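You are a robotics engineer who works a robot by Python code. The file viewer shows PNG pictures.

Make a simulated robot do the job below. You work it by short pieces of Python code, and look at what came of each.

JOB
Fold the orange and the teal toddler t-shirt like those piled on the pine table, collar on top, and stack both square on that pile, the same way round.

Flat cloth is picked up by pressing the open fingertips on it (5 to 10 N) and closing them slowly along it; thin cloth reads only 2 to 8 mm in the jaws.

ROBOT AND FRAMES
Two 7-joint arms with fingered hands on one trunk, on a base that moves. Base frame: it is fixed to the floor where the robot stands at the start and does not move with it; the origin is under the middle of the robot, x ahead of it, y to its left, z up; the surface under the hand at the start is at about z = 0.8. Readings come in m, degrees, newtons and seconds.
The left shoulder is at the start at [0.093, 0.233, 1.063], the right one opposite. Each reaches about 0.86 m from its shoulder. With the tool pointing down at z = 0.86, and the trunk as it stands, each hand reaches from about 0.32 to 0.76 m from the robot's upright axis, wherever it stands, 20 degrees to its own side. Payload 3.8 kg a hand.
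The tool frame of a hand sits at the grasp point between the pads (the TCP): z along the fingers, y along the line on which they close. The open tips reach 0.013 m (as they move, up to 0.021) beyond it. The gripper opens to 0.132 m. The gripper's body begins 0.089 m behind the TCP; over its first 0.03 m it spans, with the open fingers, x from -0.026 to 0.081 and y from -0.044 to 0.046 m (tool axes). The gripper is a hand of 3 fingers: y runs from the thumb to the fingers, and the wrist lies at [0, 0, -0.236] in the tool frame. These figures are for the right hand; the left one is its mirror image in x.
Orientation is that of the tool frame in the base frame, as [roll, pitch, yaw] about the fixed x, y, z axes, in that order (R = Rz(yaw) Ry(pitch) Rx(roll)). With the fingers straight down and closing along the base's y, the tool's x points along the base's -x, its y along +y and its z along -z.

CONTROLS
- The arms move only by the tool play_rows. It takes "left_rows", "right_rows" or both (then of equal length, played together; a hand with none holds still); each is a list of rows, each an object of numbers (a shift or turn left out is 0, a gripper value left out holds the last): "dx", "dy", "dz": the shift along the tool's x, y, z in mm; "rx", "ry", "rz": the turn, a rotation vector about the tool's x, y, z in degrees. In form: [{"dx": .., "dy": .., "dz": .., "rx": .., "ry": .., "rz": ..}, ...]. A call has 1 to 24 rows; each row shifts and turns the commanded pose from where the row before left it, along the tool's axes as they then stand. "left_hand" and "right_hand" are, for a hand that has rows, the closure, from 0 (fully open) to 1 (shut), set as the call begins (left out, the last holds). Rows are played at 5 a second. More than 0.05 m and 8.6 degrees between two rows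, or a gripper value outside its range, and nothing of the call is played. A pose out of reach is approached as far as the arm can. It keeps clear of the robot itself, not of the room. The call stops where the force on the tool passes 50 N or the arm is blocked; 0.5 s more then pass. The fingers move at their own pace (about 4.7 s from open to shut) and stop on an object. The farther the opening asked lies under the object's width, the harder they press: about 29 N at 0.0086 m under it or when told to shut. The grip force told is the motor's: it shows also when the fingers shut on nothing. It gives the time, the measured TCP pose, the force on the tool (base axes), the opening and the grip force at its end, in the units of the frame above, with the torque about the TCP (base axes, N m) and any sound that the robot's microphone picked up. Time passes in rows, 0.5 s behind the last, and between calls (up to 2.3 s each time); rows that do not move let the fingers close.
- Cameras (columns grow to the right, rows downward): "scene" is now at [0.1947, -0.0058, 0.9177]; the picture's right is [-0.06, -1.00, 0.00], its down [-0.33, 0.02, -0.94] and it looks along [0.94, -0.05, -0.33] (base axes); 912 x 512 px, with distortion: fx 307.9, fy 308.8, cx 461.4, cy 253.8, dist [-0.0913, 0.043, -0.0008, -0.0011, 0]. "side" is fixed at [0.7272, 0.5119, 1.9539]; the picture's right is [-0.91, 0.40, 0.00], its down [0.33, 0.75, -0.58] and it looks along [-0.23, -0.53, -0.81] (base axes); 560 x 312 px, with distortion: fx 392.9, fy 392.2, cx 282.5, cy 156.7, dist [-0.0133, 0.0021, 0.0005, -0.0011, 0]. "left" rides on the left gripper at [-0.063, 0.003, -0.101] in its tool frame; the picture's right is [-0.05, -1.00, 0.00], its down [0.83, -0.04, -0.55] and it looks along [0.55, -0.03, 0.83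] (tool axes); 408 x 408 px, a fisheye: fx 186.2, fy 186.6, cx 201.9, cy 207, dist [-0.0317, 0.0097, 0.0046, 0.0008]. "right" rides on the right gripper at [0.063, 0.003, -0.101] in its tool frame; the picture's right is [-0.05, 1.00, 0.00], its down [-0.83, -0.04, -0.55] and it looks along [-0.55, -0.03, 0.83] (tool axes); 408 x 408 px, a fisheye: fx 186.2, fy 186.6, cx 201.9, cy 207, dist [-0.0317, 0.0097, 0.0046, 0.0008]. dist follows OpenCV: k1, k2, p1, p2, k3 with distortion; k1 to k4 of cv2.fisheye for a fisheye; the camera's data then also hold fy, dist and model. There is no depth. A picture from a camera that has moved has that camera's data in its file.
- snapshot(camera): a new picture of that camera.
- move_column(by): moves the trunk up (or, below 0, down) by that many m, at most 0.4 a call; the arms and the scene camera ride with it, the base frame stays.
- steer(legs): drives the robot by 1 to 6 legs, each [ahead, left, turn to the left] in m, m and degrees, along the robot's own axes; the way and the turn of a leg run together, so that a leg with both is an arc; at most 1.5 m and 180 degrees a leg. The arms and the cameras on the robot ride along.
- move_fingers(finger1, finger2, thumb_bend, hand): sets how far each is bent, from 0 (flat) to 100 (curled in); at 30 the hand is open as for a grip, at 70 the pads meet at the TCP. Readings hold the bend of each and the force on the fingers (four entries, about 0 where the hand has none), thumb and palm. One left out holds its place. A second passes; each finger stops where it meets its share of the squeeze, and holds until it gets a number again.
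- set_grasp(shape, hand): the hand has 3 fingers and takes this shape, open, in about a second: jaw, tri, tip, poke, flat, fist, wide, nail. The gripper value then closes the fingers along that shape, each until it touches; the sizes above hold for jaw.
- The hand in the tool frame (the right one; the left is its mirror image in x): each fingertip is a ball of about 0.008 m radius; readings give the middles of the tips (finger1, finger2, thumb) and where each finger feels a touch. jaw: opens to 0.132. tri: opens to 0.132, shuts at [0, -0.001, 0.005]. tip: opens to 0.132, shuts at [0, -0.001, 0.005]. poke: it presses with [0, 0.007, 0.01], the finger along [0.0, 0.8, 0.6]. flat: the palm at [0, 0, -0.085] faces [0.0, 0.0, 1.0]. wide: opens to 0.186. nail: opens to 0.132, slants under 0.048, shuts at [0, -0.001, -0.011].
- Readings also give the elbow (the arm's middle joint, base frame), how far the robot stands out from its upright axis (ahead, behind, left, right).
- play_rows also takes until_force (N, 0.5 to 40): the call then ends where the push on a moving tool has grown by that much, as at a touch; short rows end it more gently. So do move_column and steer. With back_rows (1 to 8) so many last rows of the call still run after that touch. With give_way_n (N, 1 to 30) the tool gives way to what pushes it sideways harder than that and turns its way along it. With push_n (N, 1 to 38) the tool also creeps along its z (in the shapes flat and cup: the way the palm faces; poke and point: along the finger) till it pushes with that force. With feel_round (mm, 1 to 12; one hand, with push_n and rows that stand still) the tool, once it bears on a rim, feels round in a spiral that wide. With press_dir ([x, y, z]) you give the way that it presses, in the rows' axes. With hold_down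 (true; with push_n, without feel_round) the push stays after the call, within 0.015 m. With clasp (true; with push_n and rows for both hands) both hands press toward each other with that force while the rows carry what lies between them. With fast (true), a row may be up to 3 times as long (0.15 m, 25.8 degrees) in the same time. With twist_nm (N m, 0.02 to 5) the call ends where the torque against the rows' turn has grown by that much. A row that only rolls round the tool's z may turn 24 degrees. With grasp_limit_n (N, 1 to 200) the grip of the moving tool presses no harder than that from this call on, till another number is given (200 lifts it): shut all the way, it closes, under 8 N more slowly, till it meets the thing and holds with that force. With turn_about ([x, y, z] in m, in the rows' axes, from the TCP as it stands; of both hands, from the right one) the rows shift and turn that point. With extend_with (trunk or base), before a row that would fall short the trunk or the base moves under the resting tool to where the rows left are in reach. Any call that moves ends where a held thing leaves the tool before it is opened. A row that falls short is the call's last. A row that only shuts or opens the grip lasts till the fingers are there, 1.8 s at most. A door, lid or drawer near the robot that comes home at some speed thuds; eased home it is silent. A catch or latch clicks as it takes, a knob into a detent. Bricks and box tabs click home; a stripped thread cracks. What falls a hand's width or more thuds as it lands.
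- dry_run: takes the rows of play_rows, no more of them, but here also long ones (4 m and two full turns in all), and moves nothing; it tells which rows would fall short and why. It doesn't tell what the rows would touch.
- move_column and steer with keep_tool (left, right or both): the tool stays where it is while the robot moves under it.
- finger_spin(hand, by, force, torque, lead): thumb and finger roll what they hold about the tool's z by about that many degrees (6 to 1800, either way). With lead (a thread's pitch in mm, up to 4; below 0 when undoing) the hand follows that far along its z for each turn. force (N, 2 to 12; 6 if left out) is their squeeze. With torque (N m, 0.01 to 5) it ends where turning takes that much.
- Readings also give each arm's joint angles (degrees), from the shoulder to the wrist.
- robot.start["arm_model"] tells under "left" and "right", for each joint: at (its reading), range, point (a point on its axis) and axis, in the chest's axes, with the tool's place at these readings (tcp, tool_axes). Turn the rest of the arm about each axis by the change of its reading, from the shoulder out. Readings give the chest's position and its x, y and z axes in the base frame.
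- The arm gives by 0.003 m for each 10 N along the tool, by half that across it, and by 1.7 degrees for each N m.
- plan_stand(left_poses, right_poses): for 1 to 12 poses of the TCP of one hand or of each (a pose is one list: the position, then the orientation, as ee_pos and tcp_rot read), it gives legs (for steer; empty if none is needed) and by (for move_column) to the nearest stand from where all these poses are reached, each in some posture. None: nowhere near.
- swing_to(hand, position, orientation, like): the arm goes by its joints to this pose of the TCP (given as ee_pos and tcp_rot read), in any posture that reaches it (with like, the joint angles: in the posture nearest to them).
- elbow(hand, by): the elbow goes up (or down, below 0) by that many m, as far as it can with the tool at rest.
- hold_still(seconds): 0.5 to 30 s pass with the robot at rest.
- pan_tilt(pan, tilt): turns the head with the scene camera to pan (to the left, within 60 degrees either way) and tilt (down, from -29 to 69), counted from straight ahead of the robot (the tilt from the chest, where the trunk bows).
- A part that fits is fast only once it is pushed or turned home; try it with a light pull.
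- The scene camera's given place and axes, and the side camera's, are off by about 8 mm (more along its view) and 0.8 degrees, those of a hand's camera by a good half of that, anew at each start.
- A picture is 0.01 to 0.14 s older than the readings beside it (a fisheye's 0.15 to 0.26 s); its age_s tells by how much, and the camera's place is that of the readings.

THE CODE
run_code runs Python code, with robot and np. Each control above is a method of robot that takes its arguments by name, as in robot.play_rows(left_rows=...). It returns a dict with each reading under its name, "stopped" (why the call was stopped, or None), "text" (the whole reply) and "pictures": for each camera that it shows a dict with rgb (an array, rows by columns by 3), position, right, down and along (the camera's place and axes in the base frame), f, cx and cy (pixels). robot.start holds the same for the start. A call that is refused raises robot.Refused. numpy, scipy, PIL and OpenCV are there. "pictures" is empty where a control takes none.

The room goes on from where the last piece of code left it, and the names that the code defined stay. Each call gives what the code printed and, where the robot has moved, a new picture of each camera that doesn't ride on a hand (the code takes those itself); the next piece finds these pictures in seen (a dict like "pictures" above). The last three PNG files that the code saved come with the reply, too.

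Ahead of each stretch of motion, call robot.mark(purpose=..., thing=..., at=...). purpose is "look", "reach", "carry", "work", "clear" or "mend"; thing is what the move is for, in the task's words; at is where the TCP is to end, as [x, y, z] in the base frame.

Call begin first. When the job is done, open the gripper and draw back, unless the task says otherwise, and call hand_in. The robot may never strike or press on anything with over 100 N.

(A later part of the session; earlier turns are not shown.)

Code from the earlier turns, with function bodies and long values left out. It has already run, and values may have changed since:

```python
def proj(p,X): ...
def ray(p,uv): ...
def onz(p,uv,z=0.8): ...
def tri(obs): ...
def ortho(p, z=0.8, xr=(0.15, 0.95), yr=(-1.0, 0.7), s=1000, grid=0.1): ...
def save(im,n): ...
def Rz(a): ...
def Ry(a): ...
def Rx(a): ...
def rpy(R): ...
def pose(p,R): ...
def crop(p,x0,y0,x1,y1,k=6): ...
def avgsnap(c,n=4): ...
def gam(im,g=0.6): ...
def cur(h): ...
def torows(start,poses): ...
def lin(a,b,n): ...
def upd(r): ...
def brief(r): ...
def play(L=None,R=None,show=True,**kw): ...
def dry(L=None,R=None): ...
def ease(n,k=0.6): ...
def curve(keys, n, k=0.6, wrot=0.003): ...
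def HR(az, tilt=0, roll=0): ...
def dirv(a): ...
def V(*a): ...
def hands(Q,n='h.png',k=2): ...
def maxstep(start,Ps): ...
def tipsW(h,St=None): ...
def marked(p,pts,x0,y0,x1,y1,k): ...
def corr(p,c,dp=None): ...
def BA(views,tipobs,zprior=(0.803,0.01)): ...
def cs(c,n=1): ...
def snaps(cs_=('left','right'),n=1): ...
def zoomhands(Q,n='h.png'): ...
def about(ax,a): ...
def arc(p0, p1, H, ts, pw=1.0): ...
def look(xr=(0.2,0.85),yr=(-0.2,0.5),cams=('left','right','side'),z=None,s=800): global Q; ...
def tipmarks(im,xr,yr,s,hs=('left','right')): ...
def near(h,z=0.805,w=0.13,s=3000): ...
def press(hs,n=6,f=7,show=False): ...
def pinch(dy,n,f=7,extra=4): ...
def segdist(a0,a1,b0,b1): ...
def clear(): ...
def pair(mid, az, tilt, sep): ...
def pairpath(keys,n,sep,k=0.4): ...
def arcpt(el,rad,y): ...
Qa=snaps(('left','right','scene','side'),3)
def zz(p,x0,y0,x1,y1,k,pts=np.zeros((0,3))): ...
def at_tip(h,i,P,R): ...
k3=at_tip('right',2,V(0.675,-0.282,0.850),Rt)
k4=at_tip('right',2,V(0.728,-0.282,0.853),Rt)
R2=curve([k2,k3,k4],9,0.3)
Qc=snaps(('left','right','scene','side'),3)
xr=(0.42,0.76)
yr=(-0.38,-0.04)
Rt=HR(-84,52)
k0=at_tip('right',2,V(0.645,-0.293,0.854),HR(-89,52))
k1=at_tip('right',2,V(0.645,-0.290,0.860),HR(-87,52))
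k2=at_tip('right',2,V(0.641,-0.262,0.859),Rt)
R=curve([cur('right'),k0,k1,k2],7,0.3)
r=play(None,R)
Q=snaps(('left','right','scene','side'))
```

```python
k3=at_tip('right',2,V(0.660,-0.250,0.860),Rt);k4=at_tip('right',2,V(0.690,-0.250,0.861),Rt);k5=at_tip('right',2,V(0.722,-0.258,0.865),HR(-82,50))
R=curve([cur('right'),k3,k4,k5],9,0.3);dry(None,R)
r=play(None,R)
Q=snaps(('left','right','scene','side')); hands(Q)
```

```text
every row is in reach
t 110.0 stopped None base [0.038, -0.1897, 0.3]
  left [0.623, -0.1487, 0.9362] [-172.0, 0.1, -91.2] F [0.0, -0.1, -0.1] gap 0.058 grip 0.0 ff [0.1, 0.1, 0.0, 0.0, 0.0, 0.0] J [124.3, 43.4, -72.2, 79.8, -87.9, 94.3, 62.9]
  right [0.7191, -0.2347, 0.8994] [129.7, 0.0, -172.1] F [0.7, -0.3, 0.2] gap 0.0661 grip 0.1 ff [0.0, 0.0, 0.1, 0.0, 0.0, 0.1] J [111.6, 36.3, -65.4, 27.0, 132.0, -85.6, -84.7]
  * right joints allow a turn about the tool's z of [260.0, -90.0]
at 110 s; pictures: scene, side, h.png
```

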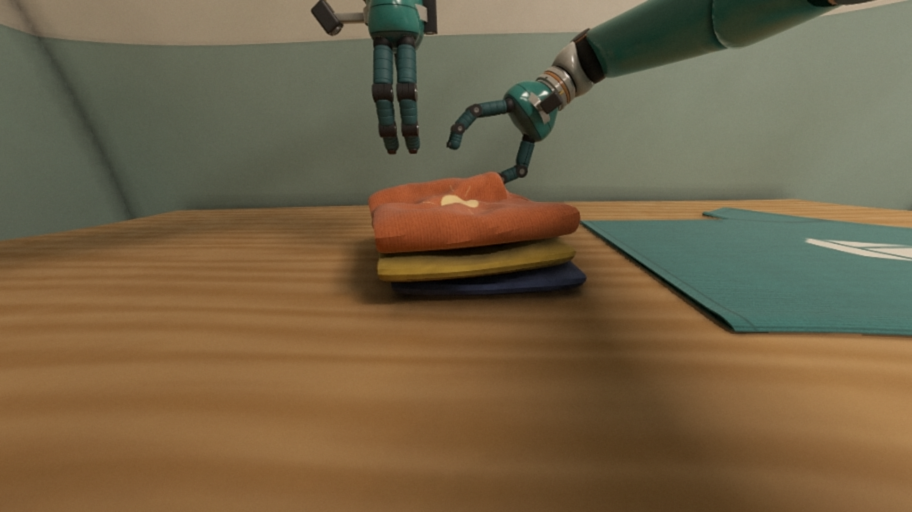

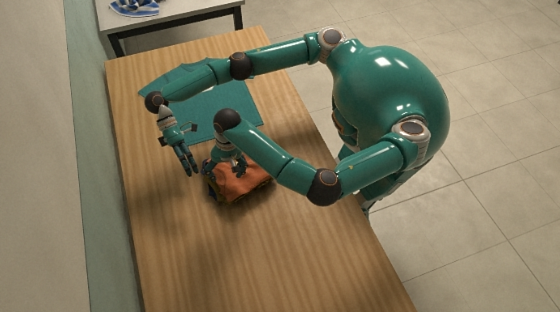

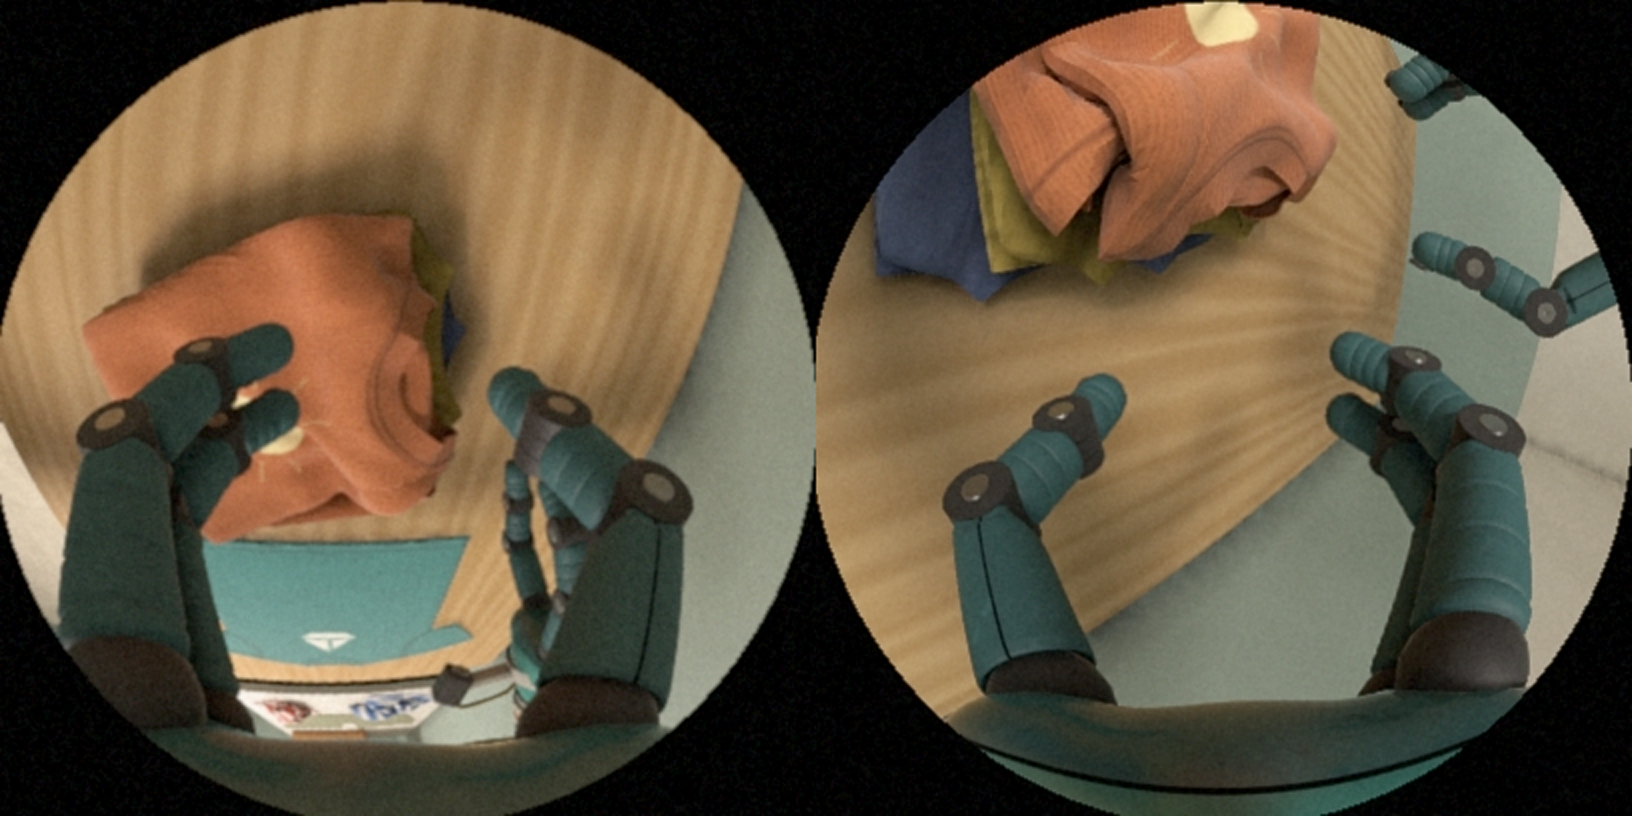

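```python
Qd=snaps(('left','right','scene','side'),3)
def fit2(A,B):
    A=np.array(A)[:,:2];B=np.array(B)[:,:2];a=A-A.mean(0);b=B-B.mean(0)
    th=np.arctan2((a[:,0]*b[:,1]-a[:,1]*b[:,0]).sum(),(a*b).sum());R=Rz(np.degrees(th))[:2,:2];t=B.mean(0)-R@A.mean(0)
    return np.degrees(th),R,t,np.abs(A@R.T+t-B).max()
Ya=[onz(Qa['right'],[(181,120)],0.829)[0],onz(Qa['right'],[(165,162)],0.8306)[0],*onz(Qa['scene'],[(394,257),(588,253)],0.833)]
Yd=[onz(Qd['right'],[(88,136)],0.829)[0],onz(Qd['right'],[(142,142)],0.8306)[0],*onz(Qd['scene'],[(376.5,270),(575,251)],0.833)]
Ba=[onz(Qa['right'],[(193,109)],0.808)[0],*onz(Qa['scene'],[(397.5,280),(591,279)],0.8115)]
Bd=[onz(Qd['right'],[(30.5,137)],0.808)[0],*onz(Qd['scene'],[(391,284),(586,277)],0.8115)]
for n,A,B in (('Y',Ya,Yd),('B',Ba,Bd)):
    th,R_,t,e=fit2(A,B);print(n,np.round(A,3)[:,:2].tolist(),np.round(B,3)[:,:2].tolist(),th,e)
    for p in ([0.587,-0.236],[0.53,-0.147],[0.65,-0.147]): print('  ',p,(R_@p+t).round(4))
xr=(0.42,0.76);yr=(-0.38,-0.04)
save(gam(np.hstack([ortho(Qd[c],z=0.83,xr=xr,yr=yr,s=1700,grid=0.05) for c in ('left','right','side')]),0.8),'o.png')
```

```text
Y [[0.677, -0.328], [0.699, -0.284], [0.503, -0.144], [0.496, -0.322]] [[0.677, -0.281], [0.689, -0.236], [0.469, -0.135], [0.5, -0.311]] 11.435477166819021 0.0013054386446935684
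   [0.587, -0.236] [ 0.5704 -0.2093]
   [0.53, -0.147] [ 0.4969 -0.1333]
   [0.65, -0.147] [ 0.6145 -0.1096]
B [[0.668, -0.338], [0.499, -0.145], [0.486, -0.323]] [[0.669, -0.324], [0.488, -0.142], [0.488, -0.32]] 3.6553672712399607 0.0012559202805177971
   [0.587, -0.236] [ 0.5824 -0.2265]
   [0.53, -0.147] [ 0.5198 -0.1414]
   [0.65, -0.147] [ 0.6396 -0.1337]
at 110 s; pictures: o.png
```

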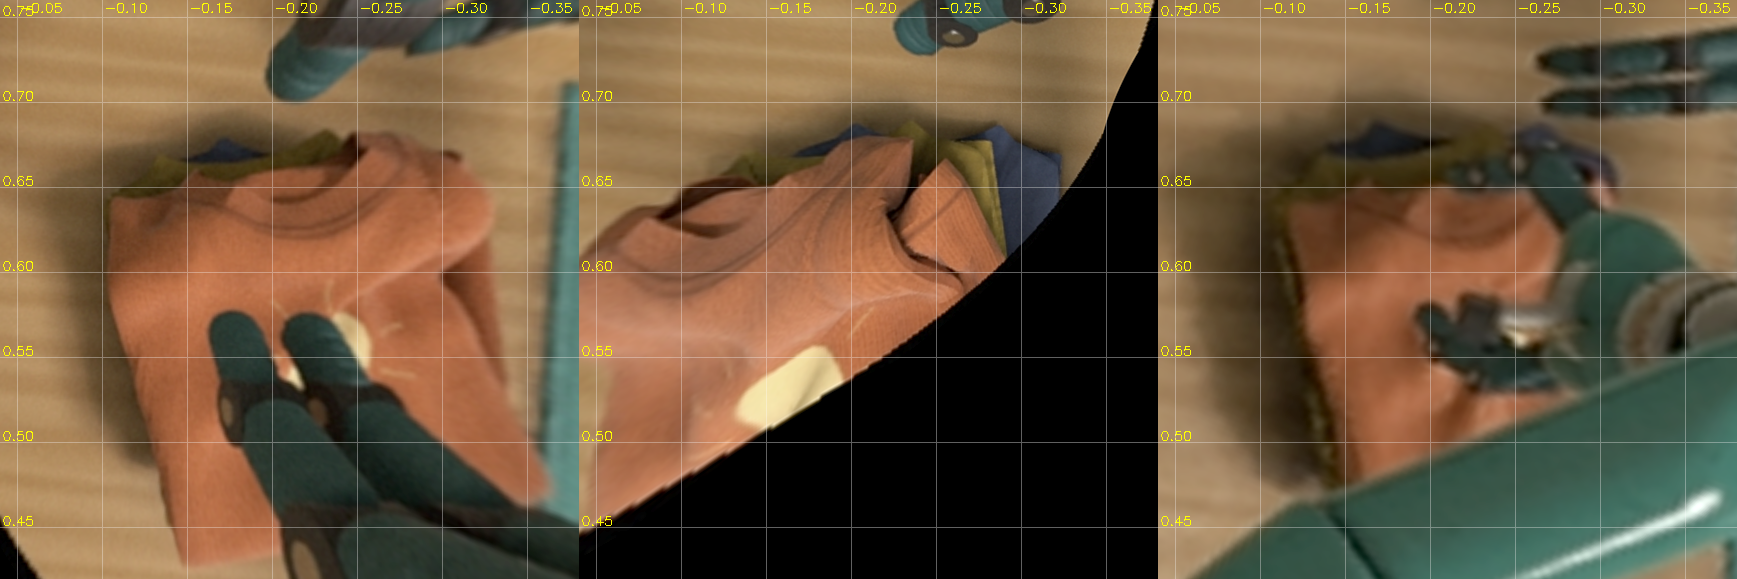

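```python
def sidepose(A,B,roll=-15,g=0.058):
    # left hand: inner finger tip at A, thumb tip at B
    A=np.asarray(A,float);B=np.asarray(B,float);hd=np.degrees(np.arctan2(*(B-A)[[1,0]]))
    R=HR(hd-5.7,0,roll); f=R@V(0.012,g,0.005); t=R@V(0,-g,0.004)
    return ((A+B)/2-(f+t)/2,R)
pre=sidepose([0.494,-0.110,0.824],[0.608,-0.087,0.824])
print(pre[0],(pre[0]-0.236*pre[1][:,2]).round(3),(pre[0]+np.array([[-.012,.058,.005],[.012,.058,.005],[0,-.058,.004]])@pre[1].T).round(4))
L=curve([cur('left'),(V(0.575,-0.085,0.92),pre[1]),(pre[0]+V(0,0.012,0.04),pre[1]),pre],14,0.3)
R=curve([cur('right'),(V(0.69,-0.28,0.94),HR(-55,25)),(V(0.635,-0.31,0.945),HR(-1,-5))],14,0.2)
print(maxstep(cur('left'),L),maxstep(cur('right'),R));dry(L,R)
```

```text
[ 0.55030792 -0.09157425  0.82679375] [ 0.544 -0.031  1.055] [[ 0.4916 -0.0871  0.8189]
 [ 0.4939 -0.1102  0.8251]
 [ 0.6081 -0.0868  0.8229]]
(np.float64(18.367019657556696), np.float64(2.988867867679568)) (np.float64(13.05253704907885), np.float64(8.107113991291675))
right hand would fall short: row 3, 4 (row 3: the arm is stretched; short by 0.013 m and 6.0 degrees; another posture of the arm reaches the last pose; with extend_with the robot looks for a place from which the rows are in reach)
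at 110 s; pictures: scene, side
```

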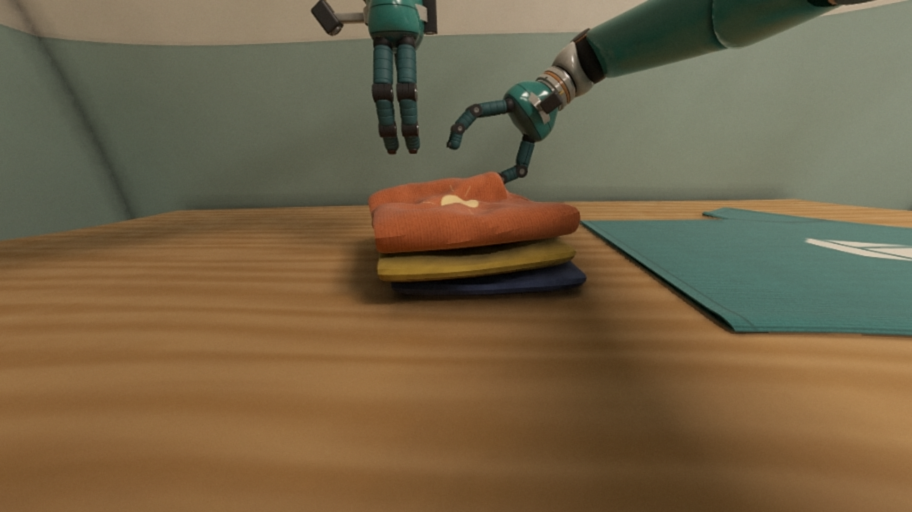

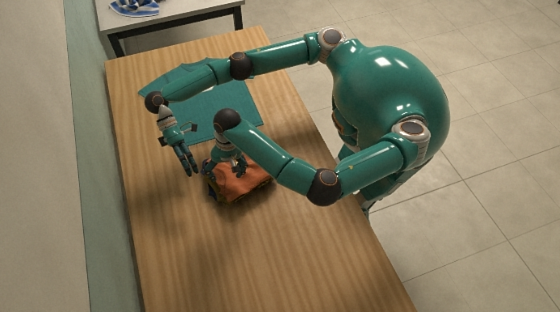

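```python
R=curve([cur('right'),(V(0.69,-0.275,0.93),HR(-72,40)),(V(0.655,-0.30,0.945),HR(-45,18)),(V(0.63,-0.31,0.945),HR(-1,-5))],15,0.2)
L=curve([cur('left'),(V(0.575,-0.085,0.92),pre[1]),(pre[0]+V(0,0.012,0.04),pre[1]),pre],15,0.3)
print(maxstep(cur('right'),R));dry(L,R)
robot.mark(purpose='mend',thing='pile (push the yellow shirt back square)',at=pre[0].tolist())
r=play(L,R,left_hand=0.24)
print(tipsW('left').round(4))
Q=snaps(('left','right','scene','side')); hands(Q)
```

```text
(np.float64(17.829403235413864), np.float64(8.001788315781152))
every row is in reach
t 113.5 stopped None base [0.038, -0.1896, 0.3]
  left [0.5507, -0.0925, 0.8271] [179.8, -14.9, -84.1] F [-0.3, -0.8, -0.8] gap 0.1009 grip 0.1 ff [0.0, 0.0, 0.1, 0.0, 0.1, 0.1] J [104.4, 62.5, -68.6, 104.7, -84.8, 75.8, 70.9]
  right [0.6297, -0.3096, 0.9455] [-175.0, -0.2, -90.9] F [0.2, 0.1, -0.2] gap 0.0661 grip 0.0 ff [0.0, 0.0, 0.0, 0.0, 0.1, 0.0] J [128.2, 54.9, -80.8, 81.6, 100.9, -91.6, -123.9]
  * left joints allow a turn about the tool's z of [240.0, -100.0]
  * right joints allow a turn about the tool's z of [300.0, -40.0]
[[ 0.4922 -0.0885  0.8187]
 [ 0.4942 -0.1111  0.8247]
 [ 0.6092 -0.0871  0.8233]]
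at 113 s; pictures: scene, side, h.png
```

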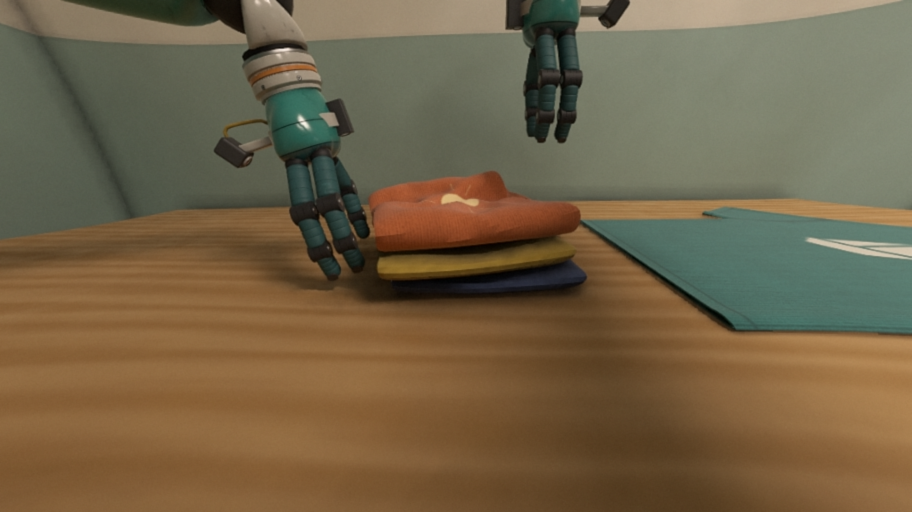

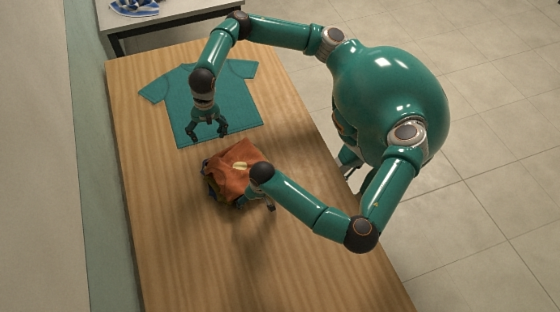

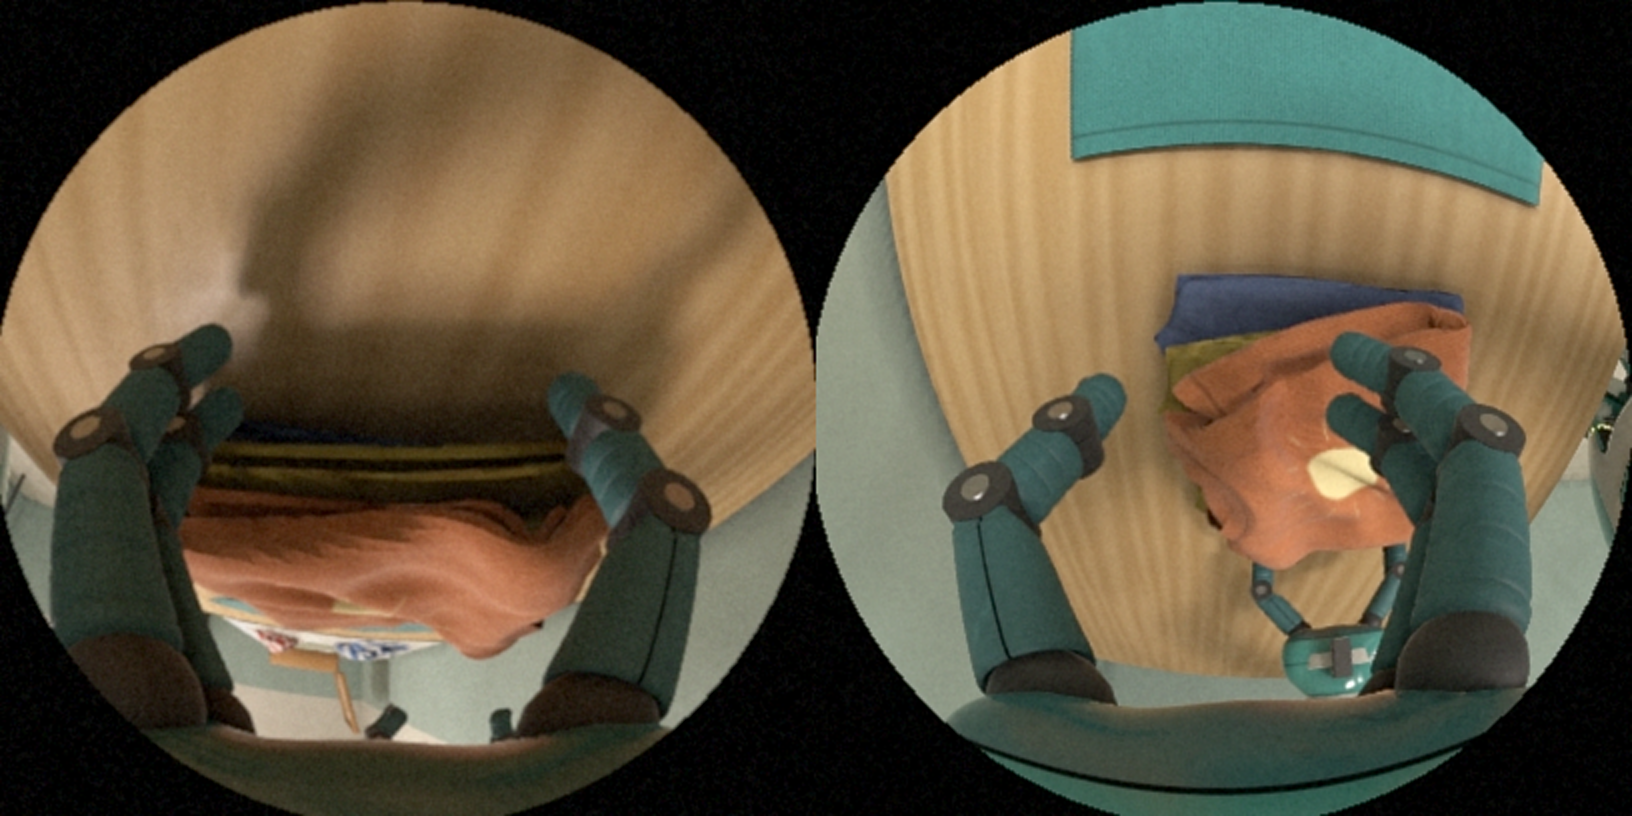

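```python
c=sidepose([0.495,-0.123,0.829],[0.609,-0.100,0.829]); e=sidepose([0.527,-0.134,0.827],[0.643,-0.132,0.827])
robot.mark(purpose='mend',thing='pile (push the yellow shirt back square)',at=e[0].tolist())
L=lin(cur('left'),c,3)+lin(c,e,10)
r=play(L,None)
Qe=snaps(('left','right','scene','side'),2); hands(Qe)
save(np.vstack([zz(Qa['scene'],350,160,620,310,5),zz(Qe['scene'],350,160,620,310,5)]),'b.png')
save(zz(Qe['right'],140,110,350,300,6),'a.png')
```

```text
t 116.6 stopped None base [0.038, -0.1896, 0.3]
  left [0.5855, -0.1251, 0.8302] [-179.9, -15.2, -94.5] F [-0.5, -0.4, -0.9] gap 0.1012 grip 0.0 ff [0.0, 0.5, 0.0, 0.1, 0.2, 0.1] J [106.8, 53.6, -68.4, 91.2, -82.8, 79.1, 55.9]
  right [0.6296, -0.3098, 0.9453] [-174.9, -0.2, -90.9] F [0.3, -0.1, 0.0] gap 0.0661 grip 0.0 ff [0.0, 0.1, 0.0, 0.0, 0.1, 0.0] J [128.2, 55.0, -80.8, 81.7, 100.8, -91.5, -123.9]
  * left_touch [None, [0.0191, 0.0584, 0.0071], None]
  * left joints allow a turn about the tool's z of [220.0, -120.0]
at 117 s; pictures: scene, side, h.png, b.png, a.png
```

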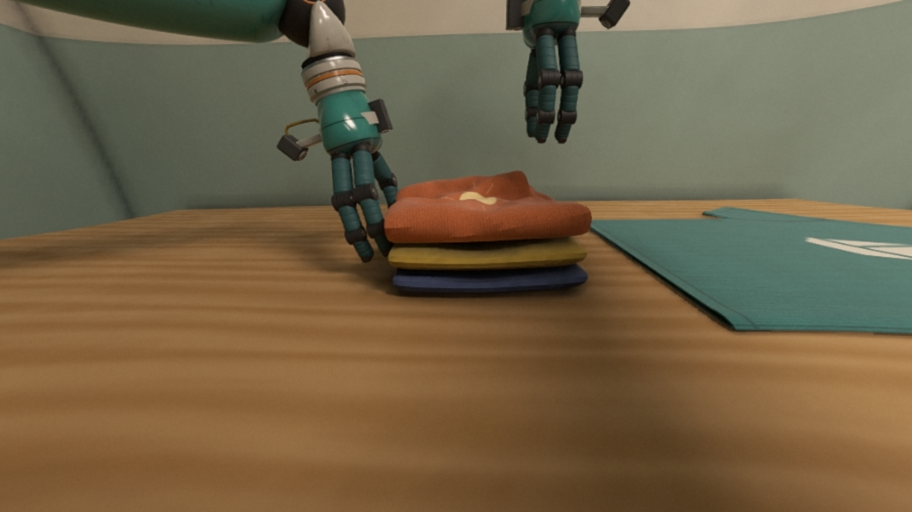

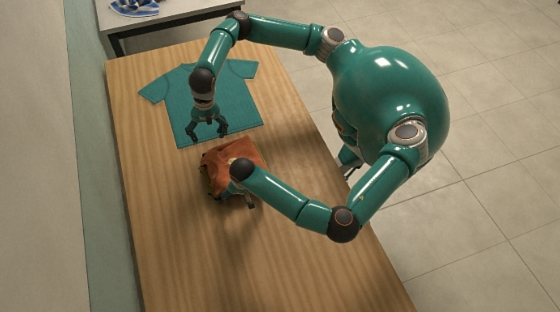

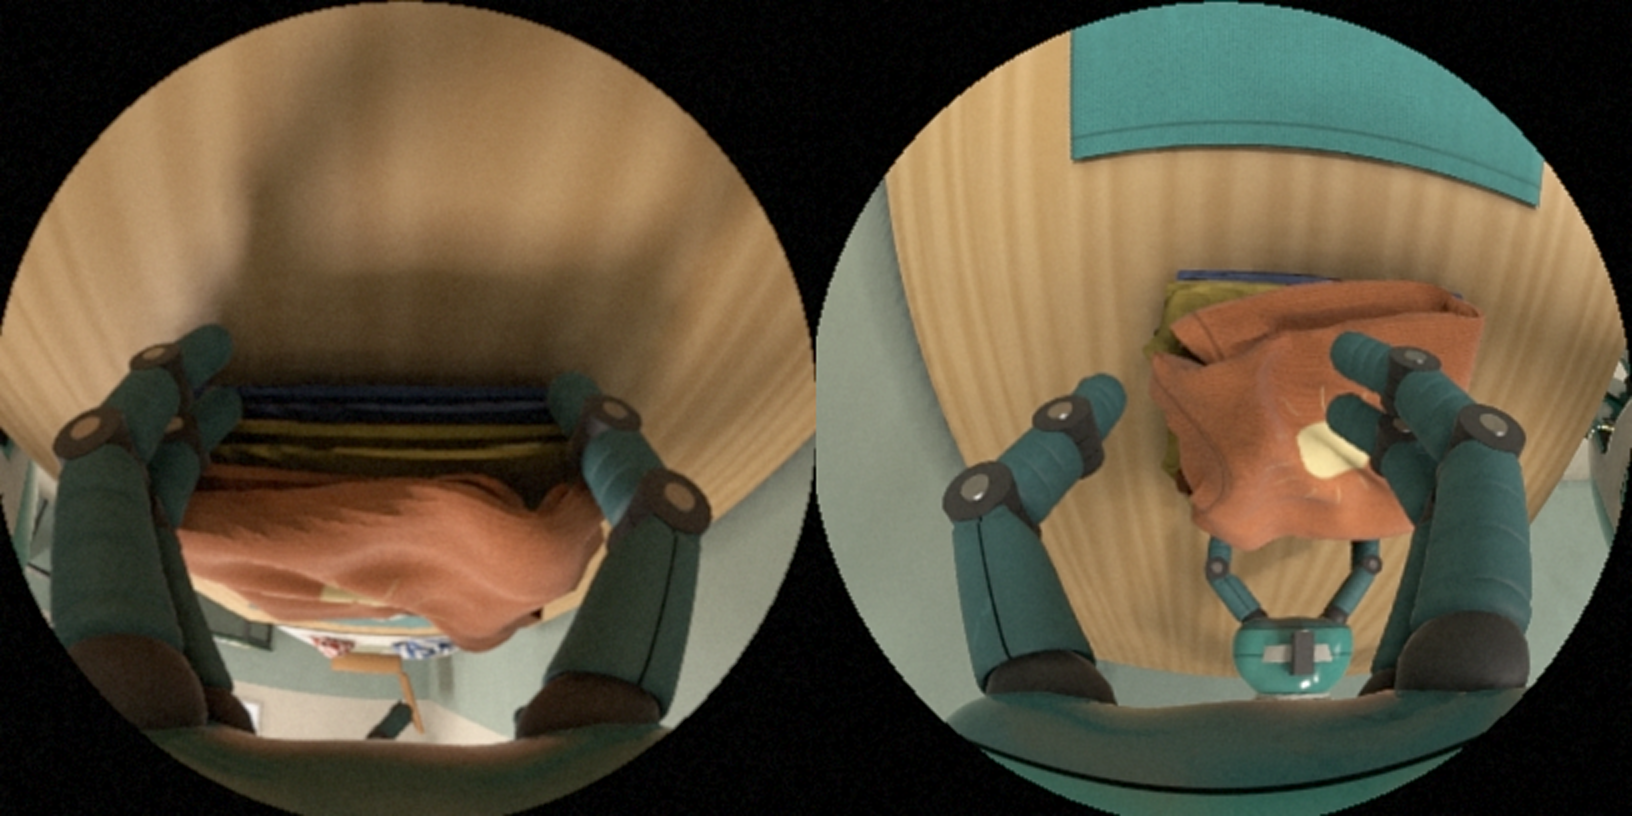

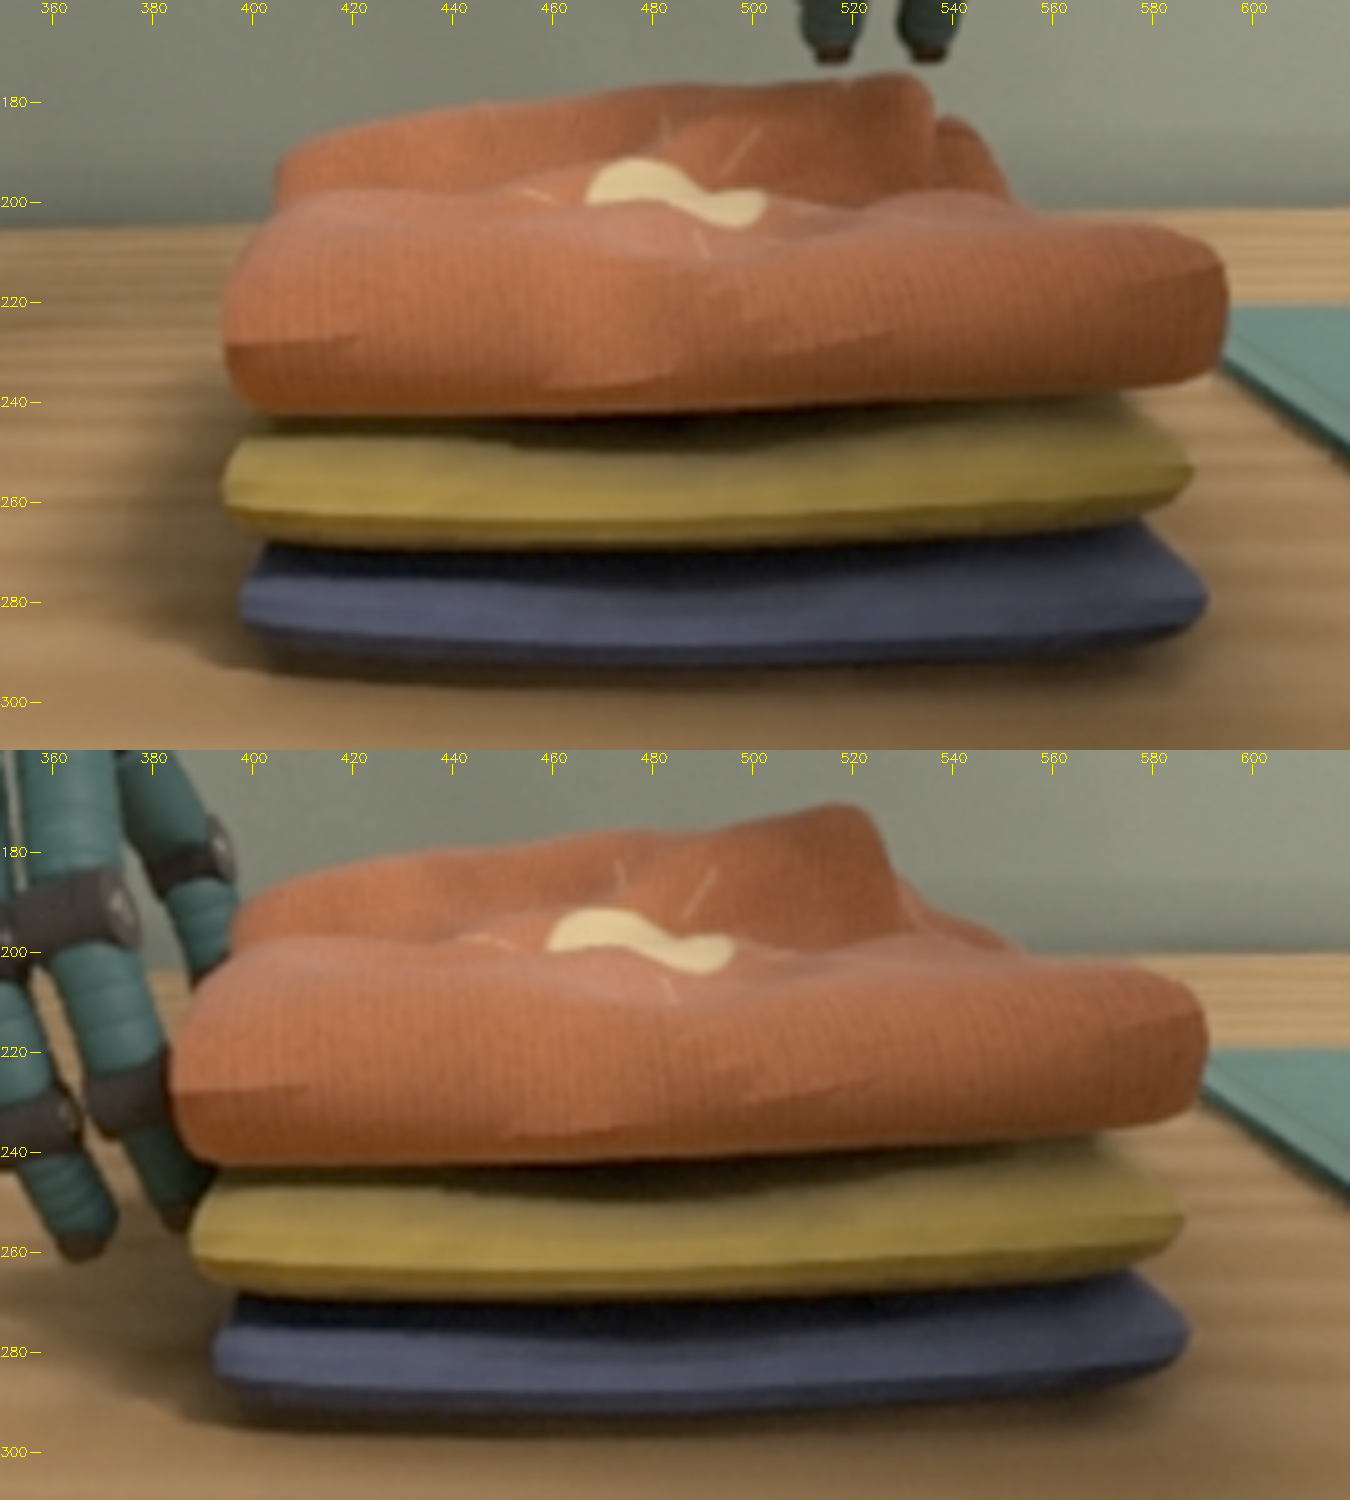

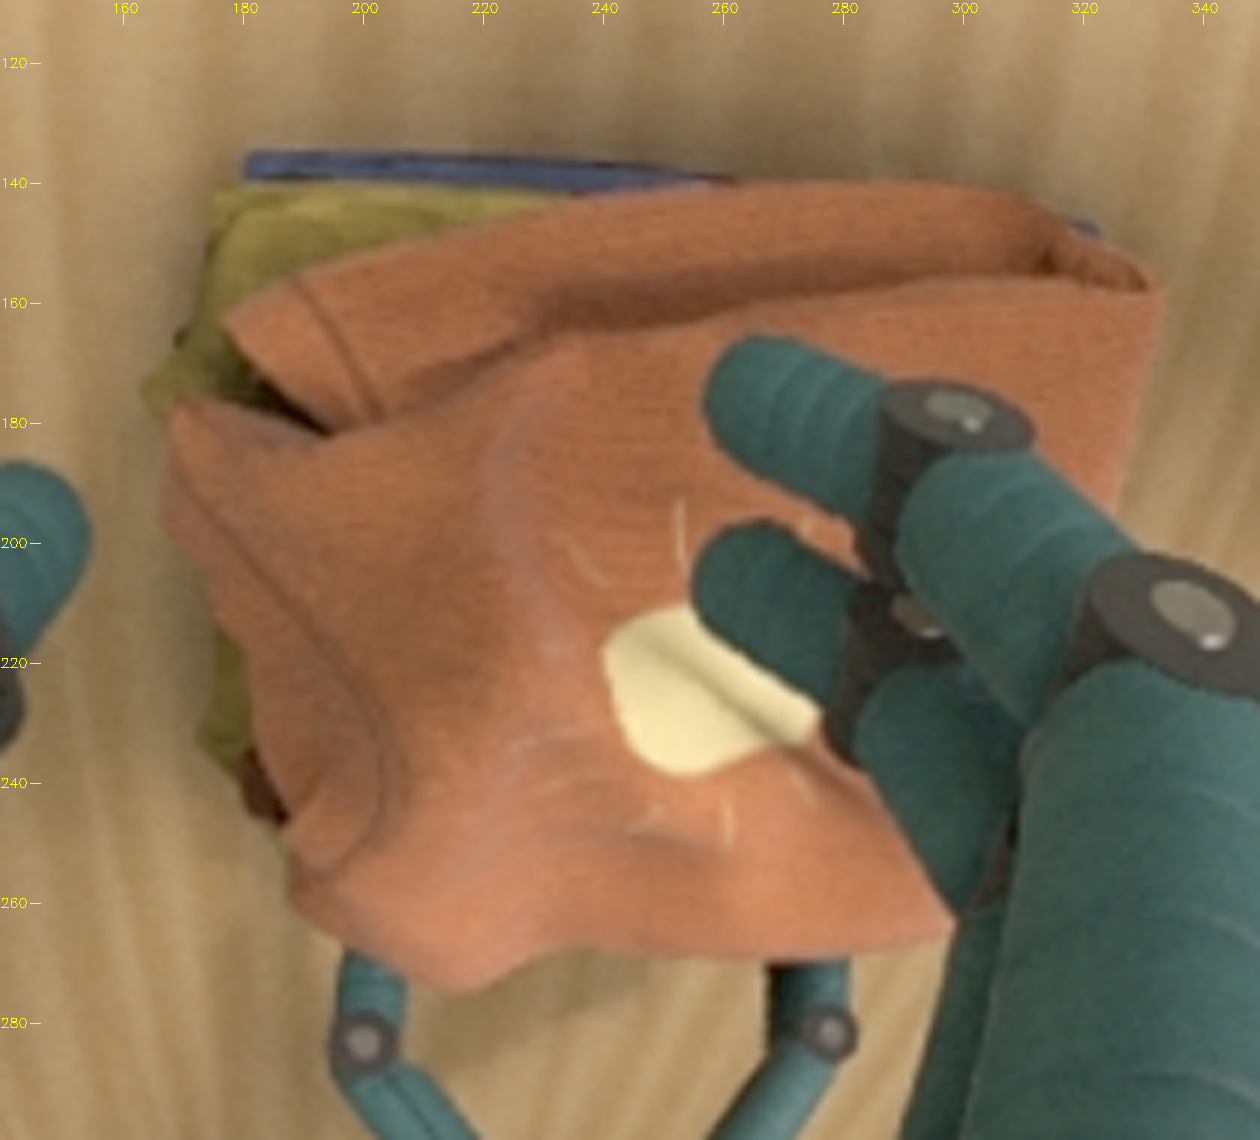

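```python
Ye=[onz(Qe['right'],[(176,141)],0.829)[0],onz(Qe['right'],[(163,174.5)],0.8306)[0],*onz(Qe['scene'],[(387.5,257),(586.5,253)],0.833)]
Be=[onz(Qe['right'],[(180,135)],0.808)[0],*onz(Qe['scene'],[(392,280),(587,277)],0.8115)]
for n,A,B in (('Y',Ya,Ye),('B',Ba,Be)):
    th,R_,t,e_=fit2(A,B);print(n,round(th,2),round(e_,4),[(R_@p+t-p).round(4).tolist() for p in np.array([[0.587,-0.236],[0.53,-0.147],[0.65,-0.147]])])
e2=sidepose([0.531,-0.1385,0.825],[0.647,-0.1405,0.825])
L=lin(cur('left'),e2,4)
r=play(L,None)
Qe=snaps(('left','right','scene','side'),2)
save(np.vstack([zz(Qa['scene'],350,160,620,310,5),zz(Qe['scene'],350,160,620,310,5)]),'b.png')
save(zz(Qe['left'],90,170,330,340,6),'a.png')
```

```text
Y 0.17 0.0011 [[-0.0057, 0.0048], [-0.0059, 0.0046], [-0.0059, 0.005]]
B 2.3 0.0022 [[-0.002, 0.0081], [-0.0055, 0.0058], [-0.0056, 0.0106]]
t 117.8 stopped None base [0.038, -0.1896, 0.3]
  left [0.5903, -0.1332, 0.8277] [-180.0, -14.8, -96.9] F [-0.3, 0.0, -0.3] gap 0.1012 grip 0.0 ff [0.0, 0.3, 0.0, 0.0, 0.6, 0.0] J [107.3, 51.4, -68.8, 88.4, -82.8, 79.9, 52.9]
  right [0.6297, -0.3099, 0.9452] [-174.9, -0.2, -90.9] F [0.3, -0.2, -0.1] gap 0.0661 grip 0.0 ff [0.0, 0.1, 0.0, 0.0, 0.0, 0.0] J [128.2, 55.0, -80.8, 81.7, 100.8, -91.5, -123.9]
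  * left_touch [None, [0.0187, 0.0581, 0.0073], [0.0079, -0.0601, 0.0055]]
  * left joints allow a turn about the tool's z of [220.0, -120.0]
at 118 s; pictures: scene, side, b.png, a.png
```

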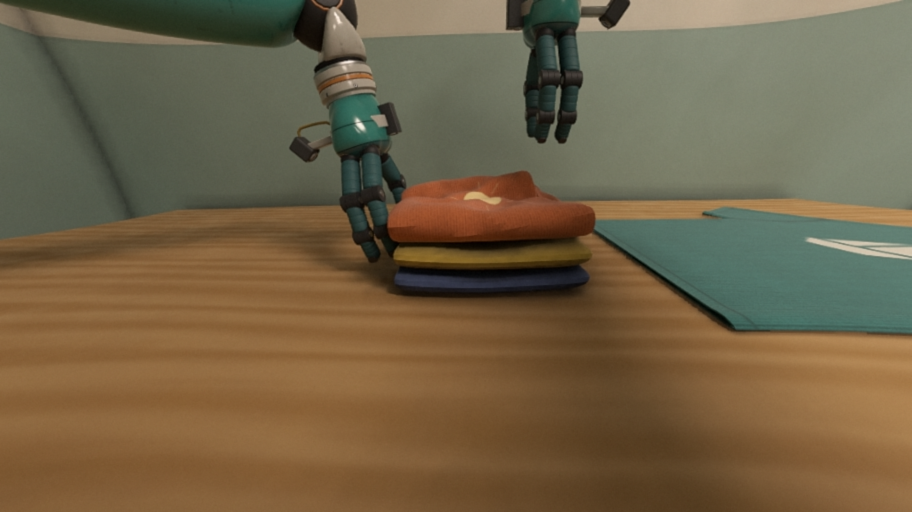

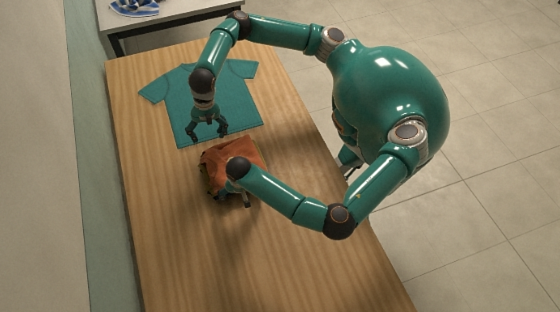

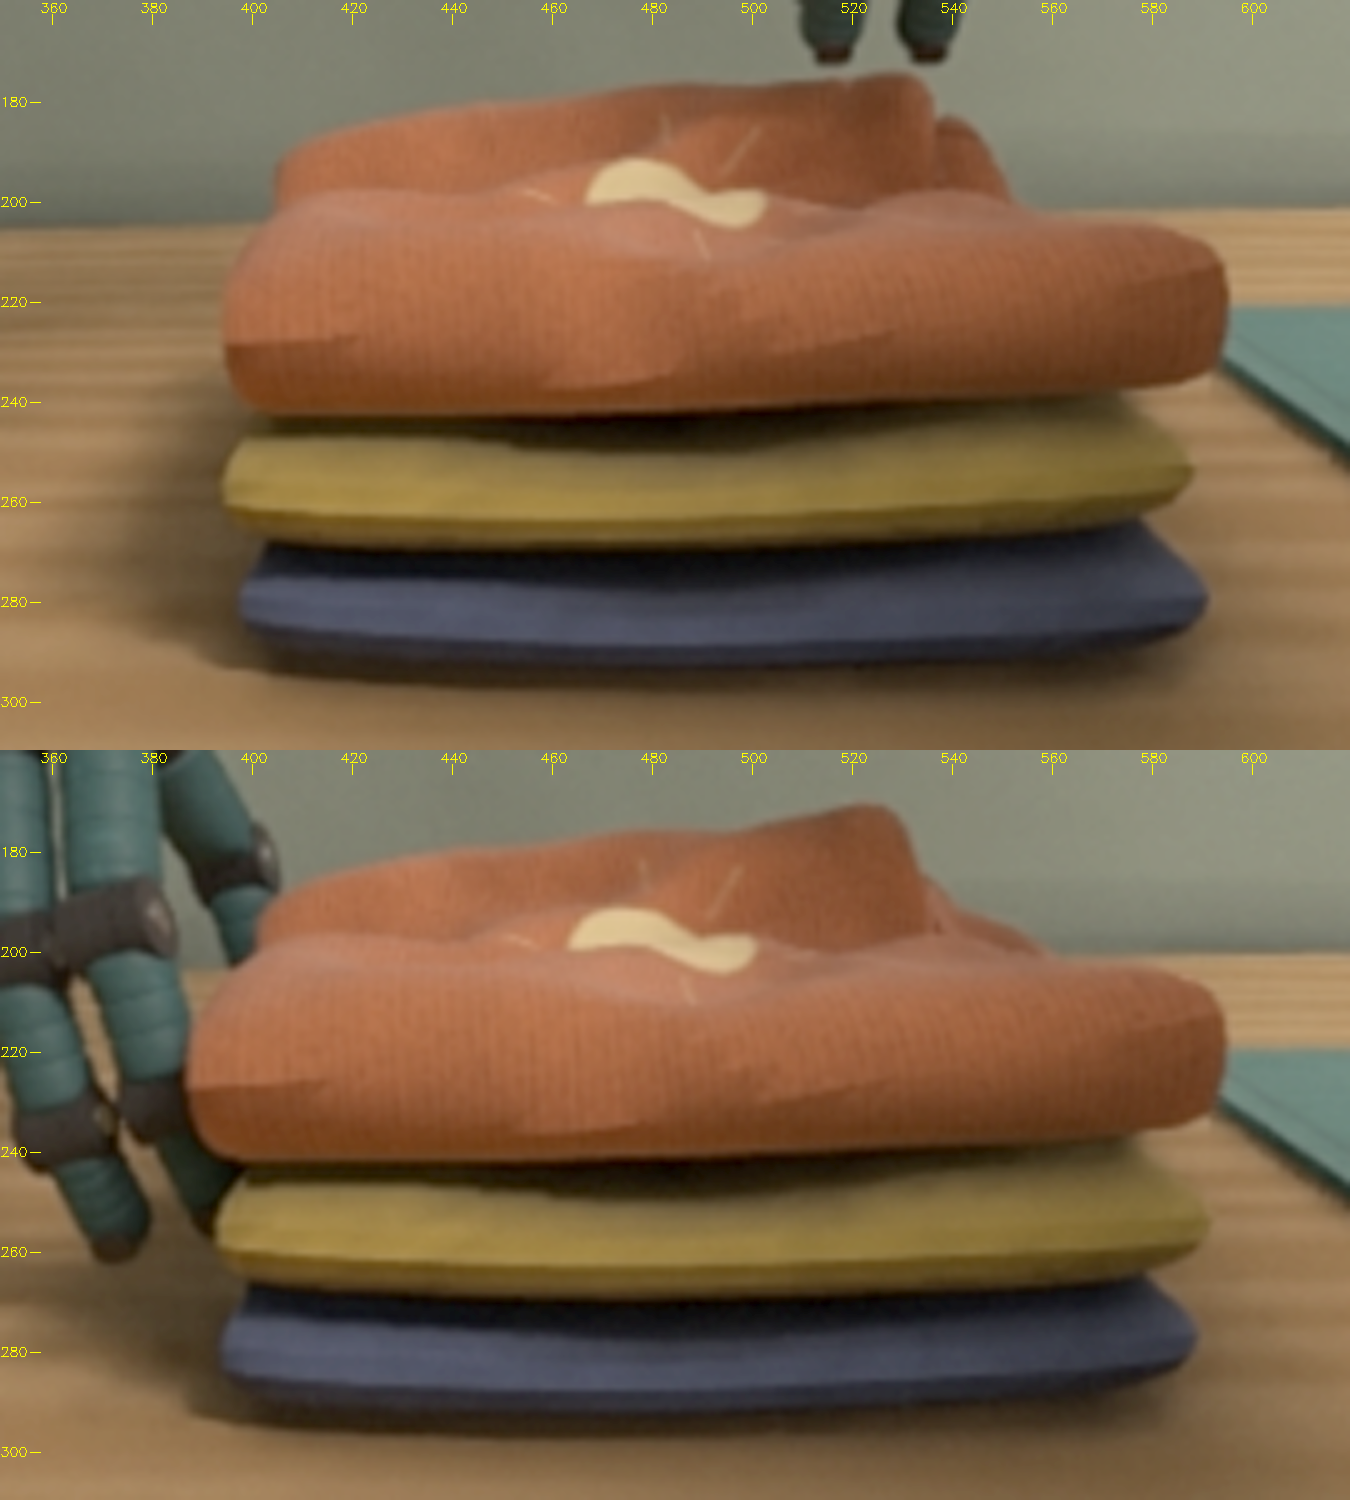

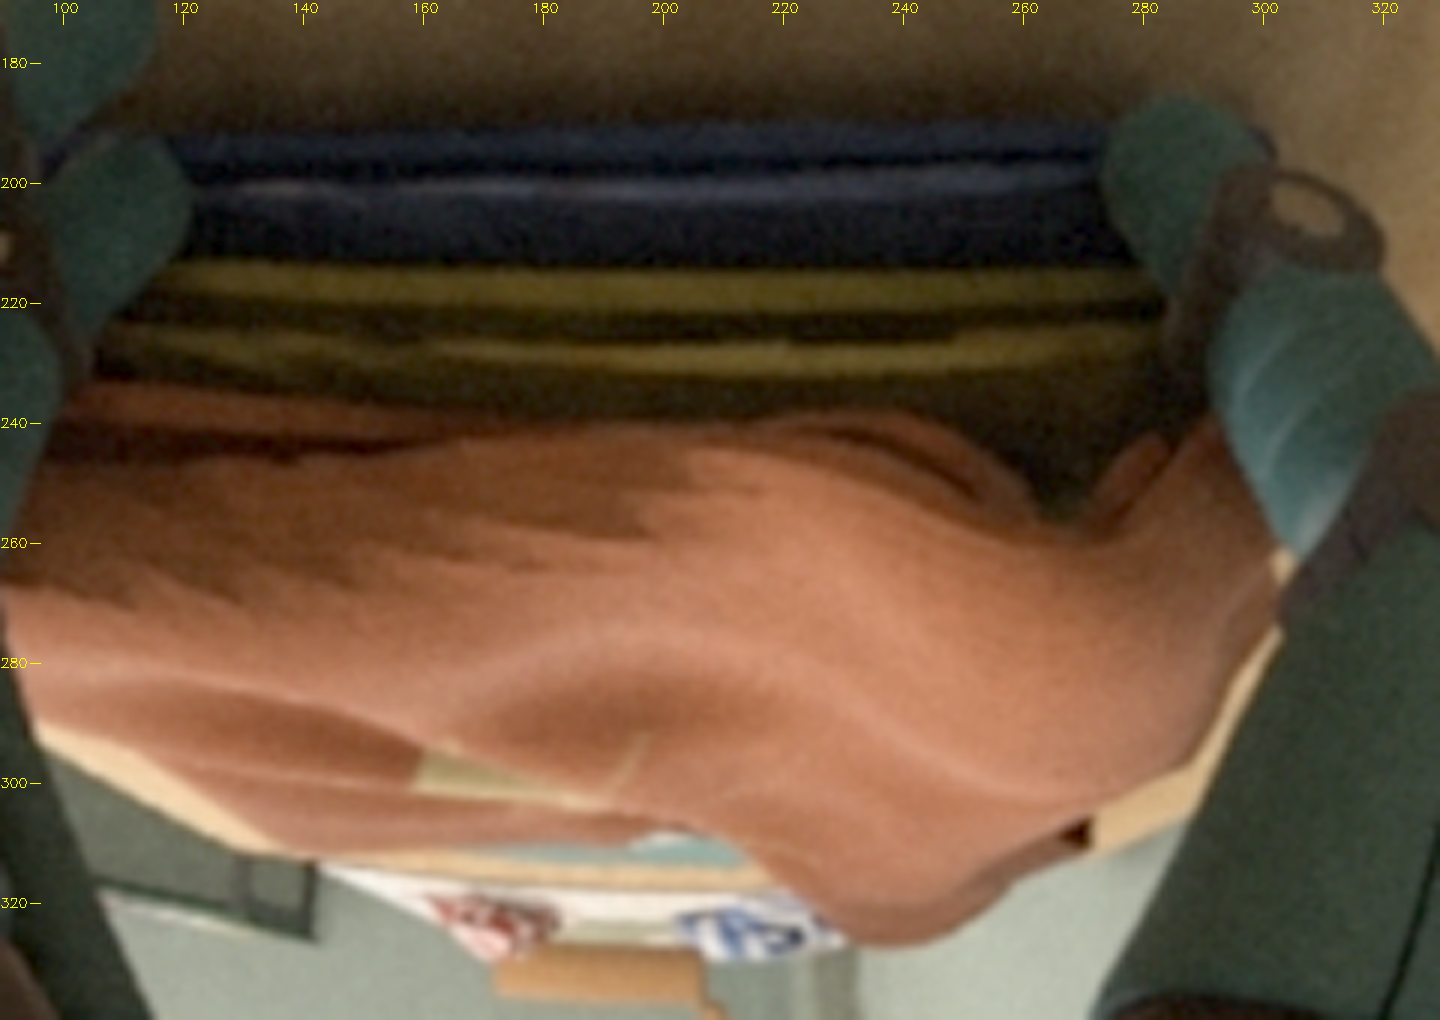

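```python
def ony(p,uv,y):
    D=ray(p,uv);o=np.asarray(p['position']);return o+D*((y-o[1])/D[:,1])[:,None]
print(ony(Qe['left'],[(284,242),(266,258),(240,238),(292,240),(262,300)],-0.152).round(3))
print(onz(Qe['left'],[(284,242),(240,238),(292,240)],0.846).round(3))
xr=(0.45,0.75);yr=(-0.36,-0.11)
save(gam(np.hstack([ortho(Qe['right'],z=z,xr=xr,yr=yr,s=3000,grid=0.025) for z in (0.85,0.875)]),0.7),'o.png')
```

```text
[[ 0.644 -0.152  0.851]
 [ 0.63  -0.152  0.86 ]
 [ 0.616 -0.152  0.846]
 [ 0.65  -0.152  0.85 ]
 [ 0.625 -0.152  0.885]]
[[ 0.648 -0.16   0.846]
 [ 0.616 -0.152  0.846]
 [ 0.653 -0.159  0.846]]
at 118 s; pictures: o.png
```

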